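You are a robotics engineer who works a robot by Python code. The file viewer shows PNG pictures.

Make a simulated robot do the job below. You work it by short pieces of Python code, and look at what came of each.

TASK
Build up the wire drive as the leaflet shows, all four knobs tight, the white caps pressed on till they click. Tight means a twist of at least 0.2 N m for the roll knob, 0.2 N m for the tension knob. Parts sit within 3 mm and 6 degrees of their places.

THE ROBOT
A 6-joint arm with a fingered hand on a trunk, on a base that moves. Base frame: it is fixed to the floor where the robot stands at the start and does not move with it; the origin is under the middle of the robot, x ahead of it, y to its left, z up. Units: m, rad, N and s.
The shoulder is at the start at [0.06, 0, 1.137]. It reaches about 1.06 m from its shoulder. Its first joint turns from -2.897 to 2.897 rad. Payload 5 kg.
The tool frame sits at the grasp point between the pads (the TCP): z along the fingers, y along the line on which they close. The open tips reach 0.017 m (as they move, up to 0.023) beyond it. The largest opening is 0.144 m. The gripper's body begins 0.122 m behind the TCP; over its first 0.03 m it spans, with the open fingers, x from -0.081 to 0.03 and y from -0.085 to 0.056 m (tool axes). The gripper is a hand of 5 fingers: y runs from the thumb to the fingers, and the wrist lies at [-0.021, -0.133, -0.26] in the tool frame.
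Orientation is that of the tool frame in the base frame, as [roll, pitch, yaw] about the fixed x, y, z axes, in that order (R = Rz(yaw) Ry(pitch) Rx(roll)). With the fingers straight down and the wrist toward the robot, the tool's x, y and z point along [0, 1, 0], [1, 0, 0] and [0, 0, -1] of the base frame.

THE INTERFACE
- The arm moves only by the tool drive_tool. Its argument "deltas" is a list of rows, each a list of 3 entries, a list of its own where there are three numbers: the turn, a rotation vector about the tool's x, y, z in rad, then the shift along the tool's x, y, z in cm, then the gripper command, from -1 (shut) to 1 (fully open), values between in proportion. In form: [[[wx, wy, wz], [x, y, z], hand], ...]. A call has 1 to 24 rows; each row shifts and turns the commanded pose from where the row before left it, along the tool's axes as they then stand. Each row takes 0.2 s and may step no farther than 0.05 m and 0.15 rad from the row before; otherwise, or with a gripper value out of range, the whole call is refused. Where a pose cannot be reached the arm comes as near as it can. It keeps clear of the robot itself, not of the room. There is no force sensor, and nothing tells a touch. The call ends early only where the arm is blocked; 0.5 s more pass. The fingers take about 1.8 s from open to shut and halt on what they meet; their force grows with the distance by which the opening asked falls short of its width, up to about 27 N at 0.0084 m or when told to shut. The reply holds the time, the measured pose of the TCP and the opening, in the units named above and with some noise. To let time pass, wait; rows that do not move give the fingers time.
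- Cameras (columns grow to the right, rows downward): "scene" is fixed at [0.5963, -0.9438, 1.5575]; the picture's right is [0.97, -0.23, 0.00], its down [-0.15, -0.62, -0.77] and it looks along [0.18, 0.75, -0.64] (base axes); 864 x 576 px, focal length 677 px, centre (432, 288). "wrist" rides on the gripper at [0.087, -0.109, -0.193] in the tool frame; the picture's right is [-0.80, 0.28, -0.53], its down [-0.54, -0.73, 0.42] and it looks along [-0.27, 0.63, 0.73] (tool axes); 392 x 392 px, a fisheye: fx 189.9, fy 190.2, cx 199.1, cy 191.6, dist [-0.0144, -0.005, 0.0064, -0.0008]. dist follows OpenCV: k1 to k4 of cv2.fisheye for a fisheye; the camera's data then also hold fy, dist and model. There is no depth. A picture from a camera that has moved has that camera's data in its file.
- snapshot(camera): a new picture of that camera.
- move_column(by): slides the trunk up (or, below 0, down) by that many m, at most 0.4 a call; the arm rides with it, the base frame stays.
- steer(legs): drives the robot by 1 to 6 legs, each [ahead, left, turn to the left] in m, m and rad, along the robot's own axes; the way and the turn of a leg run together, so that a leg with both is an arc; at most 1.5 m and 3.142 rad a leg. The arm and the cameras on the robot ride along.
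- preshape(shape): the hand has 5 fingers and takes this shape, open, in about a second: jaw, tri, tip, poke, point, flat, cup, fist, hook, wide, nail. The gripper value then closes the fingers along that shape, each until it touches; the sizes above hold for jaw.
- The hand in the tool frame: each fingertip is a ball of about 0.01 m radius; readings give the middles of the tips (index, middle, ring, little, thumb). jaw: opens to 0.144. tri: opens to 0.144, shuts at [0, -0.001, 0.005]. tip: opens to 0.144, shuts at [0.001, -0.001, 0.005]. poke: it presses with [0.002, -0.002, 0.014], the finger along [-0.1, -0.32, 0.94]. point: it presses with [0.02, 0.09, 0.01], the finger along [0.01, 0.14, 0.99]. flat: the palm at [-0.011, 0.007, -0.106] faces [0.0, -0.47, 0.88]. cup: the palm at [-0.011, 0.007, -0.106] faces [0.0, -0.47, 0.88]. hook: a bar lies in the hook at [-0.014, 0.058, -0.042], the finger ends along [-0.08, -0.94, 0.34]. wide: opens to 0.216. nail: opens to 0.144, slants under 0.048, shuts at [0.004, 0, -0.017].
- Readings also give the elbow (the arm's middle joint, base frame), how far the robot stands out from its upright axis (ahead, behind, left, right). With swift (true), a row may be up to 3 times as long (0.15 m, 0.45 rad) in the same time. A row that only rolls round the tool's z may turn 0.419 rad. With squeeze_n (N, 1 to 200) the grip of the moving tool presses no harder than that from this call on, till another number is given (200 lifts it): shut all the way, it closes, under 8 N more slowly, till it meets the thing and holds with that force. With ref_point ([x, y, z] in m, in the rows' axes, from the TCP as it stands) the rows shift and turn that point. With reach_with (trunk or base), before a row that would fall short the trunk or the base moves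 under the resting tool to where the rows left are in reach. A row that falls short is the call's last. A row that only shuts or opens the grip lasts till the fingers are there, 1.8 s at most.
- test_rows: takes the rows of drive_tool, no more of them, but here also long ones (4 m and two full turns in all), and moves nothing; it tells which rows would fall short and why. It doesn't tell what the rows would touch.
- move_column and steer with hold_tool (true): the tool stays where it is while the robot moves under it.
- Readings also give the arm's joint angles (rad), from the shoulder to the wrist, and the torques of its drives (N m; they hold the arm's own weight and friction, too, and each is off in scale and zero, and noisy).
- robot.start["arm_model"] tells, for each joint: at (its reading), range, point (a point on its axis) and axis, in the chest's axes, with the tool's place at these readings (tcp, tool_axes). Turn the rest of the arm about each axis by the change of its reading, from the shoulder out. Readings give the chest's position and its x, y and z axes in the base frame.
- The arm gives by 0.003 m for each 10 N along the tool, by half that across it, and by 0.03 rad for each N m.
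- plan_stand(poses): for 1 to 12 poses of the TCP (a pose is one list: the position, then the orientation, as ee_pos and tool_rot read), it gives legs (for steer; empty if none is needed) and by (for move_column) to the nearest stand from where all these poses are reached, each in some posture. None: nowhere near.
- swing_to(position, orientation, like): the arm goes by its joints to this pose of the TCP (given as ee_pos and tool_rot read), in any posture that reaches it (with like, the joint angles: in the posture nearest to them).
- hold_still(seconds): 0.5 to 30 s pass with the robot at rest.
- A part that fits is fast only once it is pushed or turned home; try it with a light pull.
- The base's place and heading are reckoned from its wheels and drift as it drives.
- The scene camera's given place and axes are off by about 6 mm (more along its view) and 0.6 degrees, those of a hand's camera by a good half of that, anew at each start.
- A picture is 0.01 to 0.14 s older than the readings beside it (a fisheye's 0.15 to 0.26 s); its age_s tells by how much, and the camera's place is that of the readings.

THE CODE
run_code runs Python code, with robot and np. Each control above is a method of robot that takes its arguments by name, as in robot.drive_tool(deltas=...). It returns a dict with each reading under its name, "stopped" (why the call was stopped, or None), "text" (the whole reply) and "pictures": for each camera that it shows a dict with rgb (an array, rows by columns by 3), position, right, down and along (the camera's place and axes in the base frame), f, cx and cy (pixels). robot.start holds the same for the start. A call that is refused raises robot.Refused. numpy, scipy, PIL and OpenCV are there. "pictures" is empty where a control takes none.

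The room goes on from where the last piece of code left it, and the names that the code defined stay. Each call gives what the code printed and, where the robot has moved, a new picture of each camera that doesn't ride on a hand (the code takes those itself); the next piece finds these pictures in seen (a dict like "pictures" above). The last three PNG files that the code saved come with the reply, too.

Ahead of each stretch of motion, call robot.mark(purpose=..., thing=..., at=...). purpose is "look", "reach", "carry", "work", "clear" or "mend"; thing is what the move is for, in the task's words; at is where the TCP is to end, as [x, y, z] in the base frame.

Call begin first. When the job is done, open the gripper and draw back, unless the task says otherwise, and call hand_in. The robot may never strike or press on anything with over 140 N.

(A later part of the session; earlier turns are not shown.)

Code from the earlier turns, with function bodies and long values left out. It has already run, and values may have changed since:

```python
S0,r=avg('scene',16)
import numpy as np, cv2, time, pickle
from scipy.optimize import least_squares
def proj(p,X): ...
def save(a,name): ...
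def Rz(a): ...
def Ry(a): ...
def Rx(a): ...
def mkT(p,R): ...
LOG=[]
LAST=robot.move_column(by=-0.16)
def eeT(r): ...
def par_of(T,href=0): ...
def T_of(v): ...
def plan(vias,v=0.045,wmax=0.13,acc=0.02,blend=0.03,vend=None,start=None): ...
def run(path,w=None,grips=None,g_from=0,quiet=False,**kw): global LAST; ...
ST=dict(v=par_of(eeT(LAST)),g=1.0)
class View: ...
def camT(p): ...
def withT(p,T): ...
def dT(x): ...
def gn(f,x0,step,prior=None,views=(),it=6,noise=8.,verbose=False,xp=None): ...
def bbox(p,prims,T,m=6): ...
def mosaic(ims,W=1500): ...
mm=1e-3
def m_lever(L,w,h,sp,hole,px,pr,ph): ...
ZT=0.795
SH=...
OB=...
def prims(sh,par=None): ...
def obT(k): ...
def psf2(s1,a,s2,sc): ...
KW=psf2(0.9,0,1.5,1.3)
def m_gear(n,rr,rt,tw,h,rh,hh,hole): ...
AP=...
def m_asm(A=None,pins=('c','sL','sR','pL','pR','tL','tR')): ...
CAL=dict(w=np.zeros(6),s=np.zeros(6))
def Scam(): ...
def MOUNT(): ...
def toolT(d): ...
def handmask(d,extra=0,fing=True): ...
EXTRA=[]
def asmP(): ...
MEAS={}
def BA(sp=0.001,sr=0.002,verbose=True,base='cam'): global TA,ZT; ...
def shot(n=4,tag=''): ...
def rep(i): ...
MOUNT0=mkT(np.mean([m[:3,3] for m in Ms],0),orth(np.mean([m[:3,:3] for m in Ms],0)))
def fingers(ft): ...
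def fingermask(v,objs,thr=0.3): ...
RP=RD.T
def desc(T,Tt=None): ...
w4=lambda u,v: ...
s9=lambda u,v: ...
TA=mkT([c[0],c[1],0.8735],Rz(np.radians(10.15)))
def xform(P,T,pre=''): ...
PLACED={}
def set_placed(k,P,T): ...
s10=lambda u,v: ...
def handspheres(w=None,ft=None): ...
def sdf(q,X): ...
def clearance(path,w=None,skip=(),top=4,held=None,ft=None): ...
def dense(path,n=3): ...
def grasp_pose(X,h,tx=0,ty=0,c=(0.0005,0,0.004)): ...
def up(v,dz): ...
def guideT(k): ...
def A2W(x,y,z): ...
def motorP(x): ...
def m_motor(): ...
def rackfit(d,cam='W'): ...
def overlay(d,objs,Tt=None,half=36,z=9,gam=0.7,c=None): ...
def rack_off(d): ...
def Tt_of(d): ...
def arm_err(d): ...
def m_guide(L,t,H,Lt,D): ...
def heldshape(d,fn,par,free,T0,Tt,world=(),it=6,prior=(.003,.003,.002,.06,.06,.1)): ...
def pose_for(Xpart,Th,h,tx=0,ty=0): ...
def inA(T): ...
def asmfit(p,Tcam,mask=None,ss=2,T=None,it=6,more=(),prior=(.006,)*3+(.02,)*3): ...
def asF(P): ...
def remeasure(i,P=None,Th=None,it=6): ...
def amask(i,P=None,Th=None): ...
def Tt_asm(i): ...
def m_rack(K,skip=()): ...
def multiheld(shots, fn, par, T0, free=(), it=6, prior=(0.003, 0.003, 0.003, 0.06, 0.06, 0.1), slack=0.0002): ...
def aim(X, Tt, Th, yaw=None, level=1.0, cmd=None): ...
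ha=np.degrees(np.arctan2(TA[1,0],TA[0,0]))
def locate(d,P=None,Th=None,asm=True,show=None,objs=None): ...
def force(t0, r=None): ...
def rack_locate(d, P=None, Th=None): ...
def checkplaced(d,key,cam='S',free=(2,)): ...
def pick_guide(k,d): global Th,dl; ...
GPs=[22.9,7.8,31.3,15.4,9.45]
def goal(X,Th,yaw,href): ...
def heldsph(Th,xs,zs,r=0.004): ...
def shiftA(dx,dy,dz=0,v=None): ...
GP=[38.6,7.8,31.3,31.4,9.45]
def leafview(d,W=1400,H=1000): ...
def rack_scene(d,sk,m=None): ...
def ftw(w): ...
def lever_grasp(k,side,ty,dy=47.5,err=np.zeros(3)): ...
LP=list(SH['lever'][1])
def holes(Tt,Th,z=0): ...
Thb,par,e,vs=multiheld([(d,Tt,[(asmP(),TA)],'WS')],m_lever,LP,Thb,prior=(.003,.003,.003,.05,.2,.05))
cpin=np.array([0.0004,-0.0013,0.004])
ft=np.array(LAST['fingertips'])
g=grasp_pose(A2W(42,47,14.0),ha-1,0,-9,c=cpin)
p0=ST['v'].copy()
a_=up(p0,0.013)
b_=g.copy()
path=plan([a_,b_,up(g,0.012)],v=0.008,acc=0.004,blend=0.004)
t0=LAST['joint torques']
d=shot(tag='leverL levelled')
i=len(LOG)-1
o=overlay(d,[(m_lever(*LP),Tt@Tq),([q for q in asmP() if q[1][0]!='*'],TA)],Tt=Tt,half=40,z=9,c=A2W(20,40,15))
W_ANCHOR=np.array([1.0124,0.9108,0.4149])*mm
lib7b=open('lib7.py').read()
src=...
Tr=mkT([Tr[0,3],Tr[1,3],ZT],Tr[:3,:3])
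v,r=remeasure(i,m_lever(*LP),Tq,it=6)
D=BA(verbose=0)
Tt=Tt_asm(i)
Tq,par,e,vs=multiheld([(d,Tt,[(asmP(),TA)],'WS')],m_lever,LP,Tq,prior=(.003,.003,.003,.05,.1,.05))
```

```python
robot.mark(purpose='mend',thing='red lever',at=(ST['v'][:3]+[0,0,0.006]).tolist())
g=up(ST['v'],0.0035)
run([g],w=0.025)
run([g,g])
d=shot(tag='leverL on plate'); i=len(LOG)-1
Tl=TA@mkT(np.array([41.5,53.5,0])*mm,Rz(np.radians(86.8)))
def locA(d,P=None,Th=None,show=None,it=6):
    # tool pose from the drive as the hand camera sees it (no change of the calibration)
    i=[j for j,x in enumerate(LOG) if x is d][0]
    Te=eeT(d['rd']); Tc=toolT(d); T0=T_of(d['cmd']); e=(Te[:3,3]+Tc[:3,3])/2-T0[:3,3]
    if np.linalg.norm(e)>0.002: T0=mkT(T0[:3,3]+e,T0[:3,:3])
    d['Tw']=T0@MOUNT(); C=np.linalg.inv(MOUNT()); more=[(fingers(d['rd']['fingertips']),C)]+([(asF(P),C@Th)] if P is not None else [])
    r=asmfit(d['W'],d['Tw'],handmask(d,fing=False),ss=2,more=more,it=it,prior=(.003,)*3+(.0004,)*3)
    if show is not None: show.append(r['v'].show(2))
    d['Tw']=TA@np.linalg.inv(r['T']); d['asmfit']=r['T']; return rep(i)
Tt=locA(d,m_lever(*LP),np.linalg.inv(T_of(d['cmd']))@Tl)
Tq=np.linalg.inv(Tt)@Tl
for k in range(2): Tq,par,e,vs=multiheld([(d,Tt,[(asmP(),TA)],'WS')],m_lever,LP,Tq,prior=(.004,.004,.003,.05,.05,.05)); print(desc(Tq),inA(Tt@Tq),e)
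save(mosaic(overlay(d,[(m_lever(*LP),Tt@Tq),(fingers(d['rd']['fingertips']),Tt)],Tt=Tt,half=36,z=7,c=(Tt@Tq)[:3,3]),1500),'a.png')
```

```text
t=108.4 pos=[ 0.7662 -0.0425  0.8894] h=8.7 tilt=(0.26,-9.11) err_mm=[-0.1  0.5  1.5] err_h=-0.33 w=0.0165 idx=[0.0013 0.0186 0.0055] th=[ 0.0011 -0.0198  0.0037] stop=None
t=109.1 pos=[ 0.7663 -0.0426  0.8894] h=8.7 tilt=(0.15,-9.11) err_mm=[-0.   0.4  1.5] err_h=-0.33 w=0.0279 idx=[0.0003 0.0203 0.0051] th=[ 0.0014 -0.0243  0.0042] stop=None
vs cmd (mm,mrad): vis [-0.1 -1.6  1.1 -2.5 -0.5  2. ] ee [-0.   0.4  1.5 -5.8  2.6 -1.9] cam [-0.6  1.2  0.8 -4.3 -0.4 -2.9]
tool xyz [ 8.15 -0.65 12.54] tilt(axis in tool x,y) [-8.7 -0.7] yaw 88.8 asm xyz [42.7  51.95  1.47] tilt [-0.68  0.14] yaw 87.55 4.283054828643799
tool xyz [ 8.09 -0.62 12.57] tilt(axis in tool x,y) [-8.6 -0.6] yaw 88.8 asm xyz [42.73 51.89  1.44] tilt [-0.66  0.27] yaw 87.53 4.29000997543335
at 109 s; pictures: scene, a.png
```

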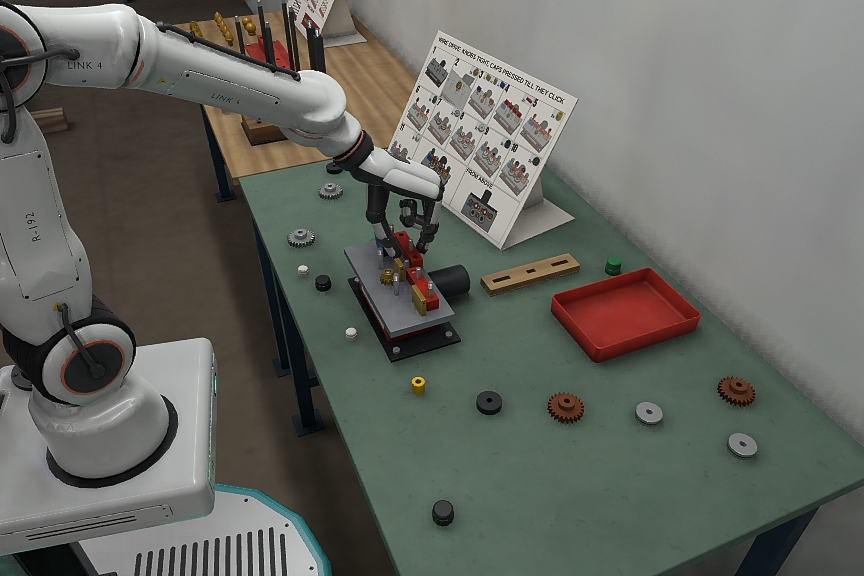

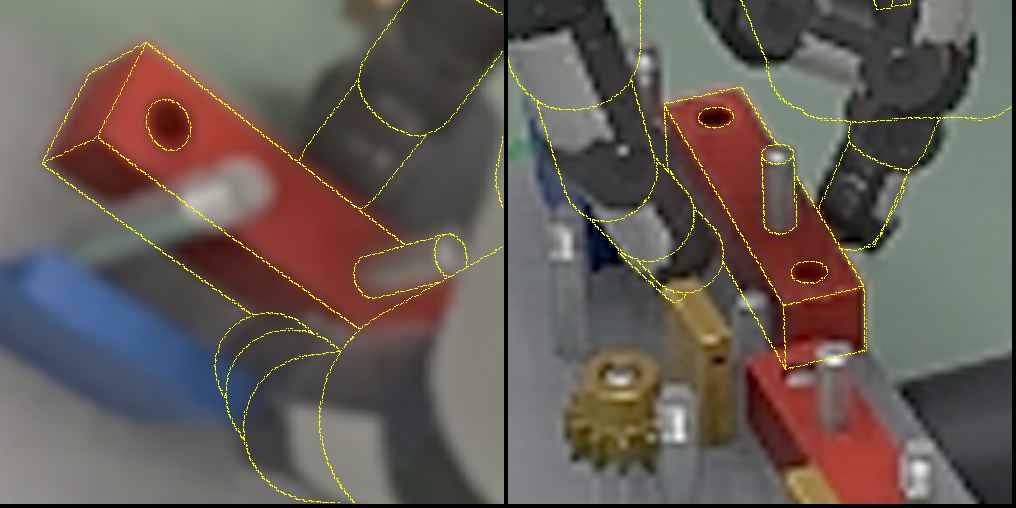

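```python
i=len(LOG)-1
def placed_at(i):
    ks=[]
    for k,n in (('pin',11),('blue',20),('small',27),('wide',32),('levR',39)):
        if i>=n: ks.append(k)
    return [q for k in ks for q in xform(*PLACED[k],k)]
print([(j,LOG[j]['tag']) for j in range(len(LOG))])
def feats():
    a=AP; F={'cFL':(-a['W']/2,a['L']/2,0),'cFR':(-a['W']/2,-a['L']/2,0),'cBL':(a['W']/2,a['L']/2,0),'cBR':(a['W']/2,-a['L']/2,0),
     'tL':(a['xp'],a['yt'],a['ht']-5),'tR':(a['xp'],-a['yt'],a['ht']-5),'sL':(a['xs'],a['ys'],a['hs']-5),'sR':(a['xs'],-a['ys'],a['hs']-5),
     'pin':(a['xs'],0,14),'gLo':(a['xg'],a['yg']+16,22),'gLi':(a['xg'],a['yg']-16,22),'gRo':(a['xg'],-a['yg']-16,22)}
    return {k:np.array(v)*mm for k,v in F.items()}
def featfit(p,Tca,P,X,mask,rad=10):
    pc=withT(p,np.eye(4)); c=(Tca@np.r_[X,1])[:3]; uv=proj(pc,c)
    if min(uv[0],uv[1],p['rgb'].shape[1]-uv[0],p['rgb'].shape[0]-uv[1])<rad: return None
    v=View(p,(*(uv-rad-3),*(uv+rad+4)),ss=4,mask=mask); yy,xx=np.mgrid[v.box[1]:v.box[3],v.box[0]:v.box[2]]; disk=np.hypot(xx-uv[0],yy-uv[1])<rad
    if (v.wt*disk).sum()<0.8*disk.sum(): return None
    v.wt*=disk; dist=np.linalg.norm(c); e3=c/dist; e1=np.cross([0,1,0],e3); e1/=np.linalg.norm(e1); e2=np.cross(e3,e1); s=dist/p['f']
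    sh=lambda x:mkT((e1*x[0]+e2*x[1])*s,np.eye(3))
    x,C,e=gn(lambda x:v.resid([(P,sh(x)@Tca)]),np.zeros(2),[.25,.25],[3,3],[],it=6)
    return dict(uv=proj(pc,(sh(x)@np.r_[c,1])[:3]),uv0=uv,C=C,v=v)
def featshot(i,cam='W',more=(),show=None):
    d=LOG[i]; P=m_asm()+m_motor()+placed_at(i)+list(more); out={}
    Tca=np.linalg.inv(Scam())@TA if cam=='S' else d.get('asmfit',MEAS.get((i,'W','asm'),{}).get('T'))
    mask=amask(i,*d.get('held',(None,None))) if cam=='W' else None
    for k,X in feats().items():
        if (k=='pin' and i<11) or (k.startswith('gL') and i<20) or (k=='gRo' and i<32): continue
        r=featfit(d[cam],Tca,P,X,mask,10 if cam=='W' else 8)
        if r is not None:
            v=r.pop('v'); out[k]=r
            if show is not None: show.append(v.show(4))
    return out
ims=[]; t=time.time()
o=featshot(i,more=xform(m_lever(*LP),np.linalg.inv(TA)@Tt@Tq,'x'),show=ims)
for k,r in o.items(): print(k,np.round(r['uv0']),np.round(r['uv']-r['uv0'],2),np.round(np.sqrt(np.diag(r['C'])),2))
for j in (7,16,23,34):
    o=featshot(j); print(j,{k:(np.round(r['uv0']).astype(int).tolist(),np.round(r['uv']-r['uv0'],1).tolist()) for k,r in o.items()})
print(time.time()-t); save(mosaic(ims),'a.png')
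```

```text
[(0, 'start'), (1, 'tip open'), (2, 'after steer'), (3, 'after column'), (4, 'over pinion'), (5, 'around pinion'), (6, 'pinion gripped'), (7, 'pinion over pin'), (8, 'pinion at pin'), (9, 'pinion started'), (10, 'pinion seated'), (11, 'pinion released'), (12, 'over blue'), (13, 'around blue'), (14, 'blue gripped'), (15, 'blue lifted'), (16, 'blue over slot'), (17, 'blue at slot'), (18, 'blue started'), (19, 'blue seated'), (20, 'blue released'), (21, 'over small'), (22, 'small lifted'), (23, 'small over slot'), (24, 'small at slot'), (25, 'small started'), (26, 'small seated'), (27, 'over wide'), (28, 'wide lifted'), (29, 'wide over slot'), (30, 'wide started'), (31, 'wide seated'), (32, 'over leverR'), (33, 'leverR gripped'), (34, 'leverR over stud'), (35, 'leverR at stud'), (36, 'leverR on stud'), (37, 'leverR on pivot'), (38, 'leverR seated'), (39, 'over leverL'), (40, 'leverL gripped'), (41, 'leverL over stud'), (42, 'leverL at stud'), (43, 'leverL on stud'), (44, 'leverL levelled'), (45, 'leverL on plate')]
cFL [109. 279.] [0.1  0.09] [0.07 0.06]
cFR [245. 326.] [ 0.12 -0.02] [0.16 0.2 ]
cBL [149. 198.] [0.1  0.04] [0.28 0.37]
tL [181. 223.] [ 0.21 -0.6 ] [0.05 0.04]
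tR [266. 277.] [ 0.4  -0.72] [0.08 0.11]
sR [239. 294.] [ 0.02 -0.73] [0.11 0.09]
gLo [154. 235.] [-1.1   0.97] [0.1  0.06]
gRo [258. 291.] [ 0.44 -0.28] [0.05 0.03]
7 {'cFL': ([96, 228], [0.1, 0.1]), 'cFR': ([228, 295], [-0.2, 0.2]), 'cBL': ([132, 174], [0.1, 0.1]), 'tL': ([150, 184], [0.3, -0.2]), 'sL': ([166, 228], [-0.1, -0.1])}
16 {'cFL': ([153, 199], [0.0, -0.3]), 'cBR': ([166, 375], [0.5, -0.0]), 'tR': ([168, 362], [0.2, 0.2]), 'sL': ([167, 256], [-0.6, 0.5]), 'sR': ([146, 314], [0.1, -0.3]), 'pin': ([151, 284], [-0.3, 0.1])}
23 {'cFL': ([173, 165], [0.1, 0.1]), 'cFR': ([106, 296], [-0.1, -0.2]), 'cBR': ([180, 325], [0.1, -0.0]), 'tR': ([185, 302], [0.6, 0.2]), 'sL': ([187, 206], [0.4, -0.2]), 'sR': ([167, 253], [-0.6, -0.2]), 'pin': ([171, 232], [-1.2, -0.6])}
34 {'cFL': ([64, 244], [0.1, 0.0]), 'cFR': ([208, 307], [-0.3, -0.1]), 'cBL': ([97, 189], [0.2, -0.3]), 'tL': ([103, 197], [0.2, -0.3]), 'sL': ([120, 238], [0.3, 0.1]), 'sR': ([172, 261], [-0.1, 0.0]), 'pin': ([145, 254], [0.2, 0.2]), 'gLo': ([89, 210], [-0.1, -0.1]), 'gLi': ([108, 220], [-0.1, -0.1])}
24.423999071121216
at 109 s; pictures: a.png
```

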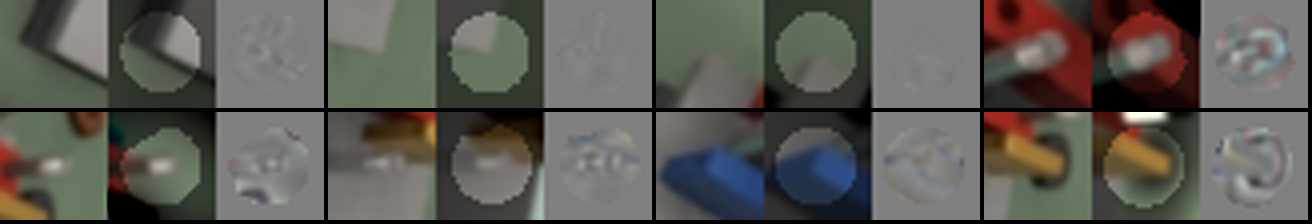

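```python
def restfit(d,Tt,P,Tb,cam):
    C=np.linalg.inv(MOUNT()) @np.linalg.inv(Tt) if cam=='W' else np.linalg.inv(Scam())
    v=View(d[cam],bbox(withT(d[cam],np.linalg.inv(C)),P,Tb,9),ss=4,mask=handmask(d,fing=False) if cam=='W' else None)
    oth=[(fingers(d['rd']['fingertips']),C@Tt),(asmP(),C@TA)]; v.wt*=fingermask(v,[(P,C@Tb)]+oth,0.15); v.near([(P,C@Tb)],5)
    f=lambda x:v.resid([(P,C@Tb@mkT([x[0],x[1],0],Rz(x[2])))]+oth)
    x,_,e=gn(f,np.zeros(3),[3e-4,3e-4,.01],[.004,.004,.05],[v],it=4); v.local=True; x,_,e=gn(f,x,[3e-4,3e-4,.01],[.004,.004,.05],[v],it=4,xp=np.zeros(3))
    return Tb@mkT([x[0],x[1],0],Rz(x[2])),v
Tb=TA@mkT(np.array([42.7,52.5,0])*mm,Rz(np.radians(87.5))); ims=[]
for cam in 'WS':
    T_,v=restfit(d,Tt,m_lever(*LP),Tb,cam); print(cam,inA(T_)); ims.append(v.show(5))
# the seated right lever, in both cameras
keep=dict(PLACED); PL=PLACED.pop('levR'); set_placed('pin',*PLACED['pin'])
for j,cams in ((39,'S'),(45,'S')):
    for cam in cams:
        T_,v=restfit(LOG[j],Tt_of(LOG[j]),m_lever(*LP),TA@PL[1],cam); print(j,cam,inA(T_))
set_placed('levR',*PL)
save(mosaic(ims),'a.png')
```

```text
W asm xyz [43.95 51.36  0.  ] tilt [0. 0.] yaw 88.08
S asm xyz [42.92 53.6   0.  ] tilt [0. 0.] yaw 88.04
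39 S asm xyz [ 25.38 -48.81   0.  ] tilt [0. 0.] yaw -90.28
45 S asm xyz [ 25.42 -48.73   0.  ] tilt [0. 0.] yaw -90.33
at 109 s; pictures: a.png
```

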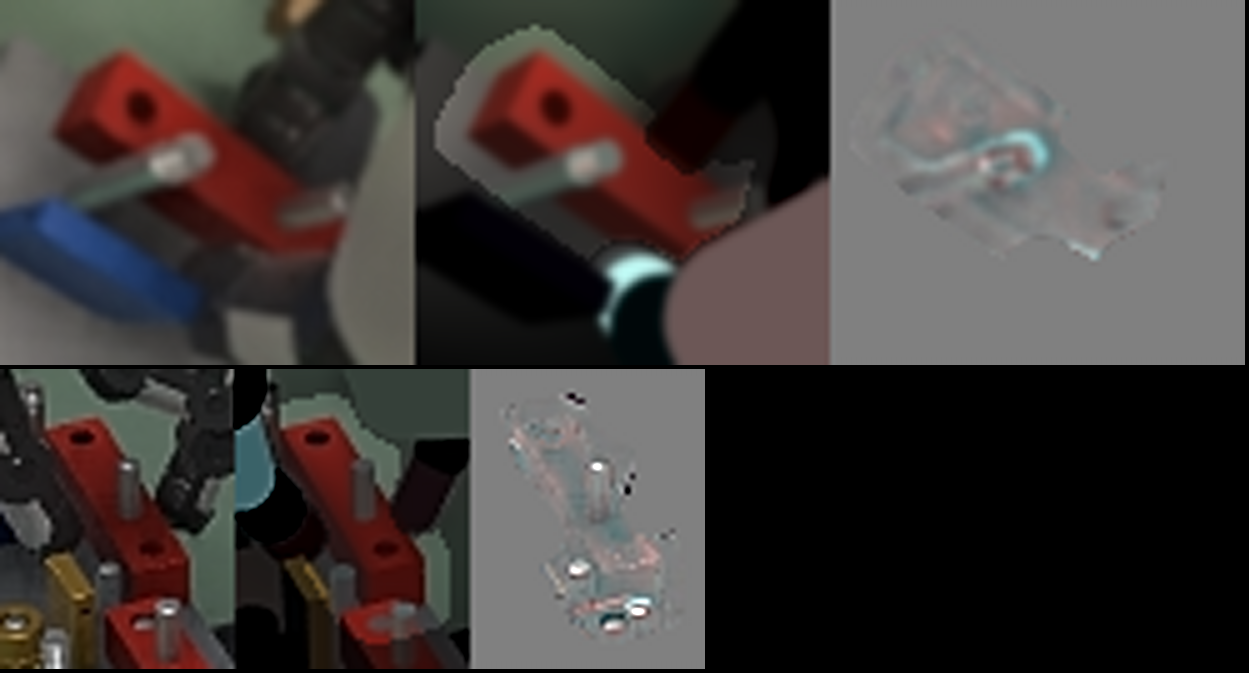

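```python
t=time.time()
cases=[(5,'brollR'),(5,'yelR'),(5,'bg1'),(32,'leverR'),(39,'leverL'),(7,'capL')]
OB0={k:list(v) for k,v in OB.items()}
def case_view(j,k,gam):
    d=LOG[j]; p=dict(d['W']); p['rgb']=(np.clip(p['rgb'],0,255)/128)**gam*128/gam; P=prims(OB[k][0]); C=np.linalg.inv(d['Tw']); T=obT(k)
    v=View(p,bbox(withT(p,d['Tw']),P,T,7),ss=4,mask=amask(j)); v.near([(P,C@T)],5); return v,P,C@T
for gam in (1.0,2.2):
    out=[]
    for j,k in cases:
        v,P,T=case_view(j,k,gam)
        def f(x):
            global KW
            KW=psf2(x[4],x[5],1.6,x[6]); return v.resid([(P,T@mkT(x[:3],Rz(x[3])))])
        x,C,e=gn(f,[0,0,0,0,.9,0,1.3],[3e-4]*3+[.01,.03,.05,.05],[.003,.003,.0001,.05,.3,.3,.5],[v],it=7)
        out.append((k,np.round(x[4:],2).tolist(),round(e/float(v.img[v.wt>0].std()),3)))
    print(gam,out)
KW=psf2(0.9,0,1.5,1.3); print(time.time()-t)
```

```text
1.0 [('brollR', [0.96, 0.69, 1.41], 0.087), ('yelR', [0.76, -0.31, 1.53], 0.065), ('bg1', [0.98, 0.43, 1.51], 0.074), ('leverR', [0.98, 0.6, 1.43], 0.083), ('leverL', [0.79, -0.48, 1.29], 0.103), ('capL', [0.89, 0.14, 1.18], 0.041)]
2.2 [('brollR', [0.81, 0.28, 1.13], 0.096), ('yelR', [0.89, 0.35, 0.92], 0.073), ('bg1', [0.89, 0.13, 1.1], 0.09), ('leverR', [0.9, 0.55, 1.25], 0.111), ('leverL', [0.96, -0.21, 1.0], 0.149), ('capL', [0.93, 0.15, 0.98], 0.035)]
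10.139595985412598
at 109 s; pictures: none, as the robot has not moved
```

```python
KW=psf2(0.9,0.25,1.6,1.4)
t=time.time(); FE={}
gen={'pin':([('c','h',0,0,0,0.022,0.016)],mkT([0,0,0.02],RP)),'guide':([('b','h',0,0,-0.011,0.033,0.042,0.011,0)],mkT([0.0005,-0.001,0.027],RP)),
     'levR':([('b','h',0,0,-0.004,0.024,0.094,0.026,0)],mkT([-0.005,-0.0015,0.016],Ry(np.radians(-11.5))@RP@Rz(np.pi/2))),'levL':([('b','h',0,0,-0.004,0.024,0.094,0.026,0)],mkT([0.008,-0.001,0.012],Ry(np.radians(16))@RP@Rz(np.pi/2)))}
for j,g_ in ((7,'pin'),(8,'pin'),(9,'pin'),(16,'guide'),(17,'guide'),(23,'guide'),(24,'guide'),(29,'guide'),(30,'guide'),(34,'levR'),(35,'levR'),(36,'levR'),(41,'levL'),(42,'levL')):
    LOG[j]['held']=gen[g_]
    if (j,'W','asm') not in MEAS: LOG[j]['asmfit']=np.linalg.inv(LOG[j]['Tw'])@TA
    for k,r in featshot(j).items(): FE[(j,'W',k)]=r
for j in (0,39):
    for k,r in featshot(j,'S').items():
        if j==0 or k in('pin','gLo','gLi','gRo'): FE[(j,'S',k)]=r
print(len(FE),time.time()-t)
for j in sorted({k[:2] for k in FE}): print(j,{k[2]:np.round(r['uv']-r['uv0'],1).tolist() for k,r in FE.items() if k[:2]==j})
```

```text
105 55.130107402801514
(0, 'S') {'cFL': [0.2, -0.1], 'cFR': [-0.1, -0.3], 'cBL': [-0.1, -0.1], 'cBR': [-0.1, -0.2], 'tL': [-0.5, 0.1], 'tR': [0.1, 0.0], 'sL': [0.1, -0.3], 'sR': [0.2, 0.0]}
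(7, 'W') {'cFL': [0.1, 0.1], 'cFR': [-0.2, 0.2], 'cBL': [0.1, 0.2], 'tL': [0.3, -0.2], 'sL': [-0.1, -0.0]}
(8, 'W') {'cFL': [0.1, 0.1], 'cBL': [0.0, 0.2], 'tL': [-0.2, -0.0], 'sL': [-0.2, 0.1]}
(9, 'W') {'cFL': [-0.0, 0.1], 'cFR': [-0.4, 0.5], 'cBL': [-0.0, 0.2], 'tL': [0.1, -0.6], 'sL': [-0.1, -0.2]}
(16, 'W') {'cFL': [0.1, -0.2], 'cBR': [0.5, -0.0], 'tR': [0.2, 0.2], 'sL': [-0.6, 0.5], 'sR': [0.1, -0.3], 'pin': [-0.3, 0.1]}
(17, 'W') {'cFL': [0.3, -0.6], 'cBR': [0.7, -0.0], 'tR': [0.5, 0.2], 'sL': [0.2, -0.2], 'sR': [0.3, -0.1], 'pin': [-0.1, 0.0]}
(23, 'W') {'cFL': [0.1, 0.2], 'cFR': [0.0, -0.2], 'cBR': [0.1, -0.0], 'tR': [0.6, 0.2], 'sL': [0.4, -0.3], 'sR': [-0.6, -0.2], 'pin': [-0.1, 0.0]}
(24, 'W') {'cFL': [0.3, 0.1], 'cFR': [0.1, -0.1], 'cBR': [0.5, 0.1], 'tR': [0.1, 0.5], 'sL': [0.4, -0.2]}
(29, 'W') {'cFL': [0.2, -0.3], 'cFR': [-0.1, -0.0], 'sL': [0.4, -0.5], 'sR': [0.3, -0.2], 'pin': [-0.3, 0.2], 'gLo': [0.2, -0.3], 'gLi': [0.2, -0.4]}
(30, 'W') {'cFL': [0.1, -0.2], 'cFR': [-0.2, -0.1], 'sL': [0.3, -0.4], 'sR': [0.0, -0.1], 'pin': [-0.4, 0.3], 'gLo': [0.2, -0.4], 'gLi': [0.0, -0.2]}
(34, 'W') {'cFL': [0.2, -0.0], 'cFR': [-0.3, -0.2], 'cBL': [0.2, -0.3], 'tL': [0.1, -0.3], 'sL': [0.3, 0.0], 'sR': [-0.1, 0.0], 'pin': [0.2, 0.1], 'gLo': [-0.1, -0.1], 'gLi': [-0.1, -0.1]}
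(35, 'W') {'cFL': [0.2, -0.0], 'cFR': [-0.2, -0.2], 'cBL': [0.2, -0.3], 'tL': [0.0, -0.1], 'sL': [0.3, -0.1], 'sR': [0.0, -0.1], 'pin': [0.1, 0.2], 'gLo': [0.0, -0.0], 'gLi': [0.0, 0.0]}
(36, 'W') {'cFL': [0.3, -0.1], 'cFR': [-0.6, -0.3], 'cBL': [0.2, -0.4], 'tL': [0.1, -0.2], 'sL': [0.2, -0.1], 'sR': [-0.2, -0.0], 'pin': [0.1, 0.0], 'gLo': [0.1, -0.0], 'gLi': [-0.0, 0.1]}
(39, 'S') {'pin': [0.1, -0.1], 'gLo': [-0.1, -0.6], 'gLi': [-0.2, -0.4], 'gRo': [0.2, -0.2]}
(41, 'W') {'cFL': [0.2, 0.1], 'cFR': [-0.9, 0.0], 'cBL': [0.2, 0.2], 'sL': [0.1, 0.0], 'pin': [-0.2, -0.0], 'gLo': [-0.3, 0.3], 'gLi': [0.4, -0.3]}
(42, 'W') {'cFL': [-0.0, 0.2], 'cFR': [-0.1, 0.4], 'cBL': [-0.1, 0.4], 'sL': [0.3, -0.0], 'pin': [-0.5, 0.4], 'gLo': [-0.4, 0.1], 'gLi': [0.6, -0.4]}
at 109 s; pictures: none, as the robot has not moved
```

```python
def BA2(free_intr=True,verbose=True):
    F0=feats(); fk=list(F0); obs=sorted({k[2] for k in MEAS}-{'asm'})
    PM={k:r for k,r in MEAS.items() if k[2]!='asm' and k[0]>=2 or (k[1]=='S' and k[2]!='asm')}
    PM={k:r for k,r in PM.items() if k[0] not in (6,19,33,40,43,44)}
    shots=sorted({k[0] for k in list(PM)+list(FE) if k[1]=='W'}); nO=len(obs)
    x0=np.r_[CAL['w'],CAL['s'],np.zeros(5),ZT,TA[:3,3],np.arctan2(TA[1,0],TA[0,0]),np.zeros(3*len(fk)),np.ravel([OB[k][1:3] for k in obs]),np.zeros(6*len(shots))]
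    fi={k:22+3*j for j,k in enumerate(fk)}; b=22+3*len(fk); oi={k:b+2*j for j,k in enumerate(obs)}; si={s:b+2*nO+6*j for j,s in enumerate(shots)}
    TT={s:T_of(LOG[s]['cmd']) if 'cmd' in LOG[s] else toolT(LOG[s]) for s in shots}; TS=camT(S0); pw0=withT(LOG[0]['W'],np.eye(4)); ps=withT(S0,np.eye(4))
    LF_={k:np.linalg.cholesky(np.linalg.inv(4*r['C']+np.eye(2)*0.18**2)).T for k,r in FE.items()}
    def f(x,det=False):
        pw=dict(pw0); pw['f']=pw0['f']*(1+x[12]); pw['fy']=pw0['fy']*(1+x[12]+x[13]); pw['cx']=pw0['cx']+x[14]*190; pw['cy']=pw0['cy']+x[15]*190; pw['dist']=pw0['dist']+[x[16],0,0,0]
        M=MOUNT0@dT(x[:6]); Ci={s:np.linalg.inv(TT[s]@dT(x[si[s]:si[s]+6])@M) for s in shots}; Cs=np.linalg.inv(TS@dT(x[6:12])); A=mkT(x[18:21],Rz(x[21])); out=[]; D={}
        for key,r in PM.items():
            s,cam,k=key; e=proj(pw if cam=='W' else ps,((Ci[s] if cam=='W' else Cs)@np.r_[x[oi[k]:oi[k]+2],x[17],1])[:3])-r['uv']; out.append(e/np.sqrt(.17**2+(1.5*r['sd'])**2)); D[key]=e
        for key,r in FE.items():
            s,cam,k=key; e=proj(pw if cam=='W' else ps,((Ci[s] if cam=='W' else Cs)@A@np.r_[F0[k]+x[fi[k]:fi[k]+3],1])[:3])-r['uv']; out.append(LF_[key]@e); D[key]=e
        if det: return D
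        out=np.concatenate(out); rob=lambda e:np.sign(e)*np.sqrt(4*np.log1p(e**2/4))
        pr=[(x[:3]-W_ANCHOR)/.0003,x[3:6]/.006,x[6:12]/[.005,.005,.008,.008,.008,.008],x[12:17]/(np.array([.01,.003,.01,.01,.01])*(1 if free_intr else 1e-3))]
        pr+=[x[fi[k]:fi[k]+3]/([3e-4,3e-4,1e-4] if k[0]=='c' else [3e-4,3e-4,1.5e-3]) for k in fk]+[rob(x[si[s]:si[s]+6]/np.r_[[7e-4]*3,[.002]*3]) for s in shots]
        return np.concatenate([rob(out)]+pr)
    sol=least_squares(f,x0,x_scale=1e-3,method='lm'); x=sol.x; sd=np.sqrt(np.diag(np.linalg.inv(sol.jac.T@sol.jac)))
    print('cost',round(sol.cost,1),len(sol.fun)-len(x),'w',x[:6]*1e3,'s',x[6:12]*1e3,'\nintr',x[12:17],sd[12:17],'ZT',x[17],'asm',x[18:21],np.degrees(x[21]))
    print({k:np.round(x[fi[k]:fi[k]+3]*1e3,1).tolist() for k in fk})
    print({s:np.round((TT[s][:3,:3]@x[si[s]:si[s]+3])*1e3,1).tolist() for s in shots})
    return dict(x=x,oi=oi,si=si,TT=TT,D=f(x,True))
t=time.time(); R0=BA2(False); R1=BA2(True); print(time.time()-t)
```

```text
cost 182.6 517 w [ 0.7874  0.9118  0.5084 -1.7934  3.8536  1.3906] s [-4.9751 -0.2166  3.0182  2.3958  1.4136 -1.6485] 
intr [-0.  0.  0.  0. -0.] [0. 0. 0. 0. 0.] ZT 0.8045324508218832 asm [ 0.7323 -0.097   0.8727] 10.055321515650526
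{'cFL': [-0.1, 0.2, -0.0], 'cFR': [-0.3, -0.2, -0.0], 'cBL': [0.2, 0.1, 0.0], 'cBR': [0.0, -0.0, 0.0], 'tL': [-0.0, 0.2, 0.8], 'tR': [0.1, -0.5, 0.0], 'sL': [0.0, 0.1, 0.2], 'sR': [0.0, -0.1, -0.3], 'pin': [-0.1, -0.2, -1.0], 'gLo': [-0.1, 0.3, 0.2], 'gLi': [-0.1, 0.2, 0.4], 'gRo': [0.1, -0.1, -0.0]}
{2: [0.7, -0.1, -0.3], 3: [-0.1, -0.3, 0.1], 4: [-0.0, 0.9, -0.0], 5: [1.2, 0.8, 0.3], 7: [0.2, 0.7, -0.6], 8: [-0.1, -0.7, 0.2], 9: [0.0, -0.8, -0.3], 11: [-0.3, -1.4, -0.9], 12: [0.1, -0.1, -0.3], 15: [-0.0, -0.2, 0.0], 16: [0.2, -0.2, 1.2], 17: [0.5, 0.1, -0.6], 18: [0.2, -0.0, 0.2], 23: [-1.6, 0.4, 0.1], 24: [-0.7, -0.0, 0.1], 25: [0.3, -0.3, 0.2], 28: [-0.2, 0.2, -0.1], 29: [-0.9, 0.0, -1.6], 30: [0.3, 0.1, -0.1], 32: [-0.7, -0.2, 0.1], 34: [-1.0, 1.3, -1.5], 35: [-1.1, 1.6, 0.7], 36: [-0.3, 0.7, 3.2], 37: [0.2, 0.8, 0.2], 39: [3.6, -1.1, 1.3], 41: [1.4, -1.3, 0.9], 42: [2.3, -0.9, -0.2]}
cost 179.5 517 w [ 0.8745  0.9419  0.5455 -1.8694  3.2913  2.136 ] s [-5.1754 -0.3739  2.547   2.3709  1.6175 -1.2074] 
intr [-0.0012  0.0014 -0.0008  0.0001 -0.0001] [0.0011 0.0006 0.002  0.0018 0.0008] ZT 0.8046123733230666 asm [ 0.7323 -0.097   0.8728] 10.03837816618345
{'cFL': [-0.0, 0.2, -0.0], 'cFR': [-0.3, -0.2, -0.0], 'cBL': [0.2, 0.0, 0.0], 'cBR': [0.1, 0.0, 0.0], 'tL': [-0.0, 0.1, 0.7], 'tR': [0.2, -0.4, 0.0], 'sL': [0.0, 0.1, 0.2], 'sR': [0.0, -0.1, -0.2], 'pin': [-0.1, -0.2, -0.9], 'gLo': [-0.1, 0.3, 0.3], 'gLi': [-0.1, 0.2, 0.5], 'gRo': [0.1, -0.1, -0.0]}
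{2: [0.6, -0.3, -0.4], 3: [-0.1, -0.4, -0.0], 4: [-0.1, 0.8, -0.0], 5: [1.1, 0.8, 0.3], 7: [0.2, 0.6, -0.6], 8: [-0.1, -0.7, 0.2], 9: [0.1, -0.8, -0.4], 11: [-0.3, -1.4, -1.0], 12: [0.1, -0.1, -0.4], 15: [-0.1, -0.2, 0.0], 16: [0.3, -0.2, 1.3], 17: [0.6, 0.1, -0.4], 18: [0.3, 0.1, 0.4], 23: [-1.6, 0.4, 0.1], 24: [-0.7, 0.0, 0.1], 25: [0.4, -0.2, 0.2], 28: [-0.2, 0.2, -0.1], 29: [-1.0, -0.0, -1.4], 30: [0.2, 0.1, 0.1], 32: [-0.6, -0.2, -0.0], 34: [-0.9, 1.3, -1.6], 35: [-1.0, 1.5, 0.6], 36: [-0.2, 0.6, 3.0], 37: [0.2, 0.8, 0.1], 39: [3.7, -0.8, 1.4], 41: [1.4, -1.3, 1.0], 42: [2.3, -0.9, -0.2]}
105.22659134864807
at 109 s; pictures: none, as the robot has not moved
```

```python
x=R0['x']; CAL['w']=x[:6].copy(); CAL['s']=x[6:12].copy(); ZT=float(x[17]); TA=mkT(x[18:21],Rz(x[21])); ha=np.degrees(x[21])
for k,j in R0['oi'].items(): OB[k][1:3]=x[j:j+2].tolist()
for s,j in R0['si'].items(): LOG[s]['Tw']=R0['TT'][s]@dT(x[j:j+6])@MOUNT()
Tr=mkT([Tr[0,3],Tr[1,3],ZT],Tr[:3,:3]); AP['ht']=47.7; AP['hs']=39.7
GP[2]=GPs[2]=31.7
for k,g_ in (('blue',GP),('small',GPs),('wide',GP)): set_placed(k,m_guide(*g_)[:1],PLACED[k][1])
def shapefit(sh,items,free,it=5,prior=1.5,fn=None):
    # items: (object, shot, cam)
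    fn=fn or SH[sh][0]; par=list(SH[sh][1]); ks=sorted({a[0] for a in items}); VS=[]
    for k,j,cam in items:
        d=LOG[j]; Tc=Scam() if cam=='S' else d['Tw']; P=fn(*par); C=np.linalg.inv(Tc)
        v=View(d[cam],bbox(withT(d[cam],Tc),P,obT(k),7),ss=4,mask=amask(j) if cam=='W' else None); v.near([(P,C@obT(k))],5); VS.append((v,C,ks.index(k)))
    n=len(free)
    def f(x):
        q=list(par)
        for a,b in enumerate(free): q[b]=x[a]
        P=fn(*q); return np.concatenate([v.resid([(P,C@mkT([x[n+3*o],x[n+3*o+1],ZT],Rz(x[n+3*o+2])))]) for v,C,o in VS])
    x0=np.r_[[par[b] for b in free],np.ravel([OB[k][1:4] for k in ks])]; st=[.3]*n+[3e-4,3e-4,.01]*len(ks); pr=[prior]*n+[.003,.003,.1]*len(ks); vs=[a[0] for a in VS]
    x,_,e=gn(f,x0,st,pr,vs,it=3)
    for v in vs: v.local=True
    x,_,e=gn(f,x,st,pr,vs,it=it,xp=x0)
    for a,b in enumerate(free): par[b]=float(x[a])
    print(sh,np.round(par,2),'was',np.round(SH[sh][1],2),'e %.2f'%e,{k:np.round((x[n+3*o:n+3*o+2]-OB[k][1:3])*1000,1).tolist() for o,k in enumerate(ks)})
    SH[sh]=(fn,par)
    for o,k in enumerate(ks): OB[k][1:4]=x[n+3*o:n+3*o+3].tolist()
    return [v.show(3) for v in vs]
t=time.time(); ims=[]
ims+=shapefit('lever',[('leverR',0,'S'),('leverR',32,'W'),('leverR',3,'W'),('leverR',28,'W')],[0,1,2,3,4,5,6,7])
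ims+=shapefit('yel',[('yelR',0,'S'),('yelR',4,'W'),('yelR',5,'W'),('yelL',0,'S'),('yelL',7,'W')],[0,1,2])
ims+=shapefit('broll',[('brollR',0,'S'),('brollR',4,'W'),('brollR',5,'W')],[0,1,2])
ims+=shapefit('gear',[('gearA',0,'S'),('gearA',7,'W'),('gearA',16,'W'),('gearA',17,'W')],[1,2,3,4,5,6,7])
print(time.time()-t); save(mosaic(ims),'a.png')
```

```text
lever [ 87.26  19.94  18.55  67.83   4.23 -13.54   3.69  38.54] was [ 87.34  19.9   18.68  67.43   4.24 -13.42   3.79  38.91] e 3.05 {'leverR': [-0.1, 0.0]}
yel [ 9.48 18.99  4.18] was [ 9.35 18.9   4.18] e 3.05 {'yelL': [0.1, 0.2], 'yelR': [0.1, 0.0]}
broll [18.24 10.7   4.24] was [18.18 10.8   4.36] e 1.93 {'brollR': [-0.1, -0.1]}
gear [24.   21.42 25.72  2.55  9.41 11.77 19.02  4.04] was [24.   21.56 25.4   2.41  9.75 11.72 19.2   4.23] e 3.99 {'gearA': [-0.2, 0.4]}
19.881375312805176
at 109 s; pictures: a.png
```

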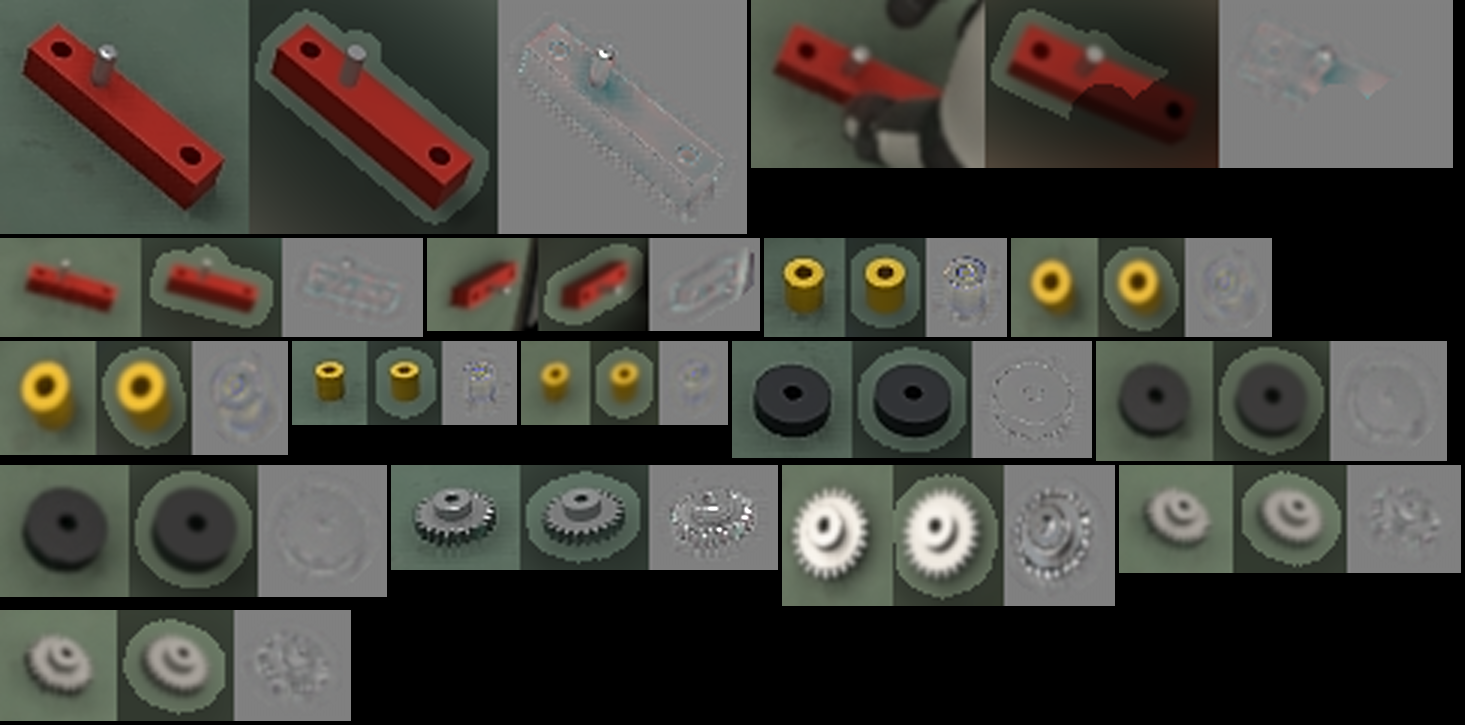

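```python
LP=list(SH['lever'][1]); LP[3]=67.6; set_placed('levR',m_lever(*LP),PLACED['levR'][1])
d=LOG[45]; keep=PLACED.pop('blue'); set_placed('pin',*PLACED['pin'])
def locA(d,P=None,Th=None,show=None,it=6,rp=0.002,more2=()):
    i=[j for j,x in enumerate(LOG) if x is d][0]
    Te=eeT(d['rd']); Tc=toolT(d); T0=T_of(d['cmd']); e=(Te[:3,3]+Tc[:3,3])/2-T0[:3,3]
    T0=mkT(T0[:3,3]+e*(1 if np.linalg.norm(e)>0.002 else 0.4),T0[:3,:3])
    d['Tw']=T0@MOUNT(); C=np.linalg.inv(MOUNT()); more=[(fingers(d['rd']['fingertips']),C)]+([(asF(P),C@Th)] if P is not None else [])+[(asF(Q),np.linalg.inv(d['Tw'])@T) for Q,T in more2]
    r=asmfit(d['W'],d['Tw'],handmask(d,fing=False),ss=2,more=more,it=it,prior=(.003,)*3+(rp/4,)*3)
    if show is not None: show.append(r['v'].show(2))
    d['Tw']=TA@np.linalg.inv(r['T']); d['asmfit']=r['T']; return rep(i)
ims=[]; Tb=TA@mkT(np.array([42.7,52.5,0])*mm,Rz(np.radians(88)))
Tt=locA(d,m_lever(*LP),np.linalg.inv(T_of(d['cmd']))@Tb,show=ims,more2=[(m_guide(42,11,34,31,0.1)[:1],TA@keep[1])])
for cam in 'WS':
    T_,v=restfit(d,Tt,m_lever(*LP),Tb,cam); print(cam,inA(T_))
set_placed('blue',*keep)
PL=PLACED.pop('levR'); set_placed('pin',*PLACED['pin'])
T_,v=restfit(LOG[39],Tt_of(LOG[39]),m_lever(*LP),TA@PL[1],'S'); print('right',inA(T_)); ims.append(v.show(4))
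set_placed('levR',*PL)
EX=list(EXTRA); EXTRA[:]=[]; r=asmfit(S0,Scam(),None,ss=3,prior=(.003,.003,1e-5)+(1e-5,1e-5,.004)); EXTRA[:]=EX; print('scene asm',r['x']*1000)
save(mosaic(ims),'a.png')
```

```text
vs cmd (mm,mrad): vis [ 0.5 -1.2 -0.1 -2.  -2.  -0.1] ee [-0.   0.4  1.5 -5.8  2.6 -1.9] cam [-0.6  1.2  0.8 -4.3 -0.4 -2.9]
W asm xyz [43.65 51.51  0.  ] tilt [0. 0.] yaw 88.30
S asm xyz [42.92 53.67  0.  ] tilt [0. 0.] yaw 88.03
right asm xyz [ 25.28 -49.09   0.  ] tilt [0. 0.] yaw -90.32
scene asm [ 0.0656  0.1143  0.0044  0.0032 -0.0014 -1.38  ]
at 109 s; pictures: a.png
```

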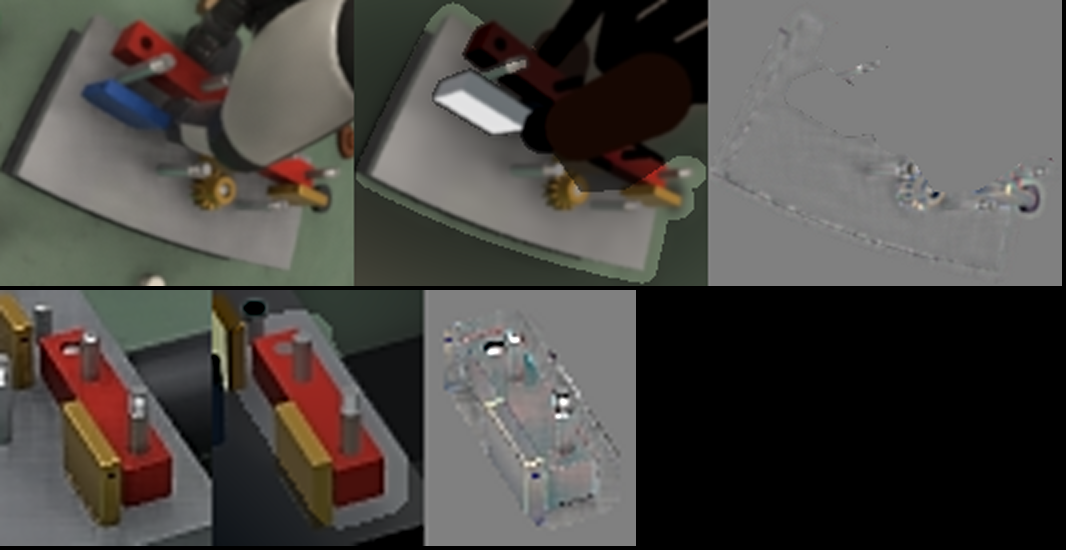

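```python
cur=par_of(Tt,0.1); print('now',clearance([cur],ft=LAST['fingertips']))
for y in (38,40,42,44):
    print(y,[(ty,clearance([grasp_pose(A2W(42.6,y,13.5),ha-2,0,ty,c=cpin)],ft=ftw(0.026),top=2,skip=('plate',))[0][:2]) for ty in (-10,-13,-16)])
for y in (46,47,48,49):
    print('final',y,[(ty,z,[c[:2] for c in clearance([grasp_pose(A2W(AP['xp'],y,13.5+z),ha,0,ty,c=cpin)],ft=ftw(0.024),top=2,skip=('plate',))]) for ty in (-10,-16) for z in (0,8)])
```

```text
now [('plate', -0.2, 'F_tn', 0), ('blueg', 0.5, 'F_t2', 0), ('_tsL', 8.3, 'F_t2', 0), ('_sL', 8.6, 'F_t2', 0)]
38 [(-10, ('_tsL', 5.4)), (-13, ('_tsL', 5.9)), (-16, ('blueg', 6.4))]
40 [(-10, ('_tsL', 6.2)), (-13, ('blueg', 6.0)), (-16, ('blueg', 4.7))]
42 [(-10, ('blueg', 5.6)), (-13, ('blueg', 4.2)), (-16, ('blueg', 2.9))]
44 [(-10, ('blueg', 3.6)), (-13, ('blueg', 2.5)), (-16, ('blueg', 1.3))]
final 46 [(-10, 0, [('_tsL', -0.6), ('_sL', 0.2)]), (-10, 8, [('_tsL', 0.7), ('_sL', 2.0)]), (-16, 0, [('_sL', 1.8), ('_tsL', 2.1)]), (-16, 8, [('_tsL', 2.3), ('_sL', 2.8)])]
final 47 [(-10, 0, [('_tsL', 0.4), ('_sL', 1.1)]), (-10, 8, [('_tsL', 1.6), ('_sL', 2.7)]), (-16, 0, [('blueg', 2.2), ('_sL', 2.7)]), (-16, 8, [('blueg', 2.5), ('_tsL', 3.2)])]
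final 48 [(-10, 0, [('_tsL', 1.4), ('_sL', 2.0)]), (-10, 8, [('_tsL', 2.5), ('blueg', 2.8)]), (-16, 0, [('blueg', 1.3), ('_sL', 3.5)]), (-16, 8, [('blueg', 1.6), ('_tsL', 4.0)])]
final 49 [(-10, 0, [('blueg', 1.6), ('_tsL', 2.4)]), (-10, 8, [('blueg', 1.9), ('_tsL', 3.3)]), (-16, 0, [('blueg', 0.4), ('_sL', 4.4)]), (-16, 8, [('blueg', 0.6), ('_tsL', 4.9)])]
at 109 s; pictures: none, as the robot has not moved
```

```python
robot.mark(purpose='mend',thing='red lever',at=A2W(42.6,41,17).tolist())
g=shiftA(0.5,0,1.0)
run([g],w=0,squeeze_n=5); run([g],w=0)
run(plan([shiftA(-0.5,-9.3,0)],v=0.004,acc=0.003))
run([ST['v'].copy()],w=0.028)
d=shot(tag='leverL slid'); Tb=TA@mkT(np.array([42.4,43.8,0.5])*mm,Rz(np.radians(88)))
Tt=locA(d,m_lever(*LP),np.linalg.inv(T_of(d['cmd']))@Tb)
TbW,v=restfit(d,Tt,m_lever(*LP),Tb,'W'); TbS,v=restfit(d,Tt,m_lever(*LP),Tb,'S'); print(inA(TbW),'\n',inA(TbS))
print('pinch',(np.linalg.inv(TA)@Tt@np.r_[cpin,1])[:3]*1000)
save(mosaic(overlay(d,[(m_lever(*LP),TbS),(m_guide(*GP)[:1],TA@PLACED['blue'][1])],Tt=Tt,half=36,z=7,c=A2W(30,50,15)),1500),'a.png')
```

```text
t=109.8 pos=[ 0.7673 -0.0416  0.8889] h=8.7 tilt=(0.15,-9.00) err_mm=[ 0.5  1.3 -0. ] err_h=-0.33 w=0.0184 idx=[0.001  0.0181 0.0057] th=[-0.0006 -0.0215  0.0039] stop=None
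t=110.5 pos=[ 0.7671 -0.0417  0.8888] h=8.7 tilt=(0.15,-9.11) err_mm=[ 0.3  1.2 -0.1] err_h=-0.33 w=0.0172 idx=[0.001  0.0177 0.0056] th=[-0.0006 -0.0215  0.0039] stop=None
t=111.6 pos=[ 0.7687 -0.0504  0.89  ] h=8.8 tilt=(0.03,-9.17) err_mm=[0.7 1.8 1.1] err_h=-0.16 w=0.0169 idx=[0.0007 0.0156 0.0056] th=[-0.0006 -0.0215  0.0039] stop=None
t=113.1 pos=[ 0.7691 -0.0506  0.8899] h=8.7 tilt=(0.21,-9.17) err_mm=[1.1 1.6 1. ] err_h=-0.33 w=0.0279 idx=[0.0014 0.0247 0.0053] th=[ 0.0002 -0.0255  0.0041] stop=None
vs cmd (mm,mrad): vis [ 1.2 -0.6  0.1 -2.3 -3.3  1.7] ee [ 1.1  1.6  1.  -5.8  3.6 -2.9] cam [-0.4  0.6  1.4 -2.8  0.4 -4.3]
asm xyz [42.04 43.48  0.5 ] tilt [0. 0.] yaw 89.13 
 asm xyz [41.58 44.95  0.5 ] tilt [0. 0.] yaw 89.67
pinch [42.7764 36.889  12.3937]
at 113 s; pictures: scene, a.png
```

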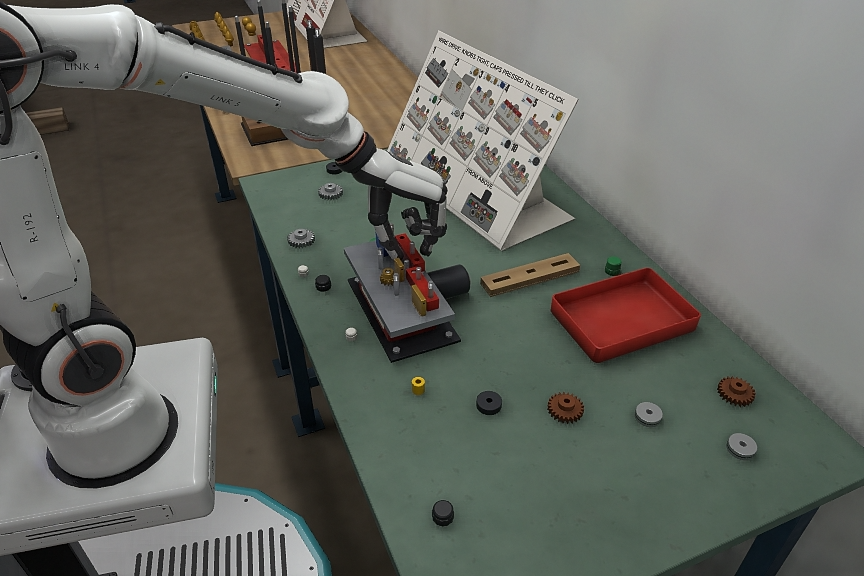

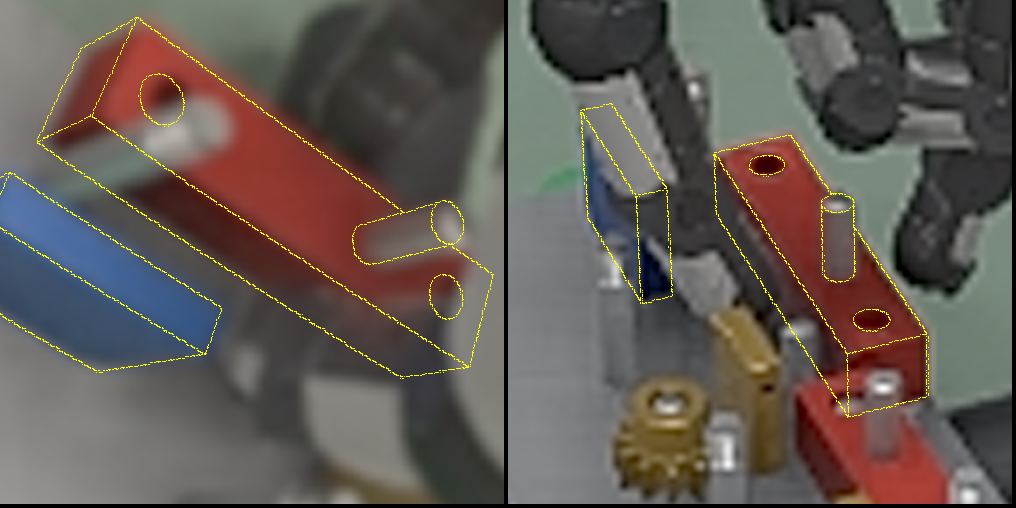

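```python
ZS=0.0005; GP[2]=GPs[2]=31.3
for k,g_ in (('blue',GP),('small',GPs),('wide',GP)): T_=PLACED[k][1].copy(); T_[2,3]=ZS; set_placed(k,m_guide(*g_)[:1],T_)
T_=PLACED['levR'][1].copy(); T_[2,3]=ZS; set_placed('levR',PLACED['levR'][0],T_)
T_=PLACED['pin'][1].copy(); T_[2,3]=ZS; set_placed('pin',m_gear(12,9.8,13.7,2.4,9.4,8.8,18.5,4.3),T_)
def locB(d,P=None,Th=None,show=None,X=None,R=0.075):
    Tt=locA(d,P,Th,show); Tca=d['asmfit']; C=np.linalg.inv(MOUNT())
    X=(np.linalg.inv(TA)@Tt@np.array([0,0,0.02,1]))[:3] if X is None else np.array(X)*mm
    A=asmP(); inner=[q for q in A if q[1] not in('plate','foot','house','motor') and np.hypot(q[2]-X[0],q[3]-X[1])<R]
    more=[(fingers(d['rd']['fingertips']),C)]+([(asF(P),C@Th)] if P is not None else [])
    pc=withT(d['W'],np.eye(4)); v=View(d['W'],bbox(pc,inner,Tca,7),ss=3,mask=handmask(d,fing=False))
    v.wt*=fingermask(v,[(A,Tca)]+more,0.08); v.near([(inner,Tca)],4); v.local=True
    c=(Tca@np.r_[X,1])[:3]; e3=c/np.linalg.norm(c); e1=np.cross([0,1,0],e3); e1/=np.linalg.norm(e1); e2=np.cross(e3,e1); sh=lambda x:mkT(e1*x[0]+e2*x[1],np.eye(3))
    x,Cv,e=gn(lambda x:v.resid([(A,sh(x)@Tca)]+more),np.zeros(2),[3e-4]*2,[.002]*2,[v],it=6)
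    if show is not None: show.append(v.show(3))
    d['asmfit']=sh(x)@Tca; d['Tw']=TA@np.linalg.inv(d['asmfit']); T2=Tt_of(d); print('inner shift',np.round(x*1000,2),'tool moves by',np.round((T2-Tt)[:3,3]*1000,2),'n',int((v.wt*v.cov).sum())); return T2
ims=[]; Tt=locB(d,m_lever(*LP),np.linalg.inv(Tt)@TbS,show=ims)
TbW,v=restfit(d,Tt,m_lever(*LP),TbS,'W'); print(inA(TbW),'\n',inA(TbS))
save(mosaic(ims),'a.png')
```

```text
vs cmd (mm,mrad): vis [ 1.2 -0.6  0.2 -2.4 -2.9  1.1] ee [ 1.1  1.6  1.  -5.8  3.6 -2.9] cam [-0.4  0.6  1.4 -2.8  0.4 -4.3]
inner shift [ 0.06 -0.11] tool moves by [-0.11 -0.03 -0.05] n 2194
asm xyz [42.04 43.53  0.5 ] tilt [0. 0.] yaw 89.36 
 asm xyz [41.58 44.95  0.5 ] tilt [0. 0.] yaw 89.67
at 113 s; pictures: a.png
```

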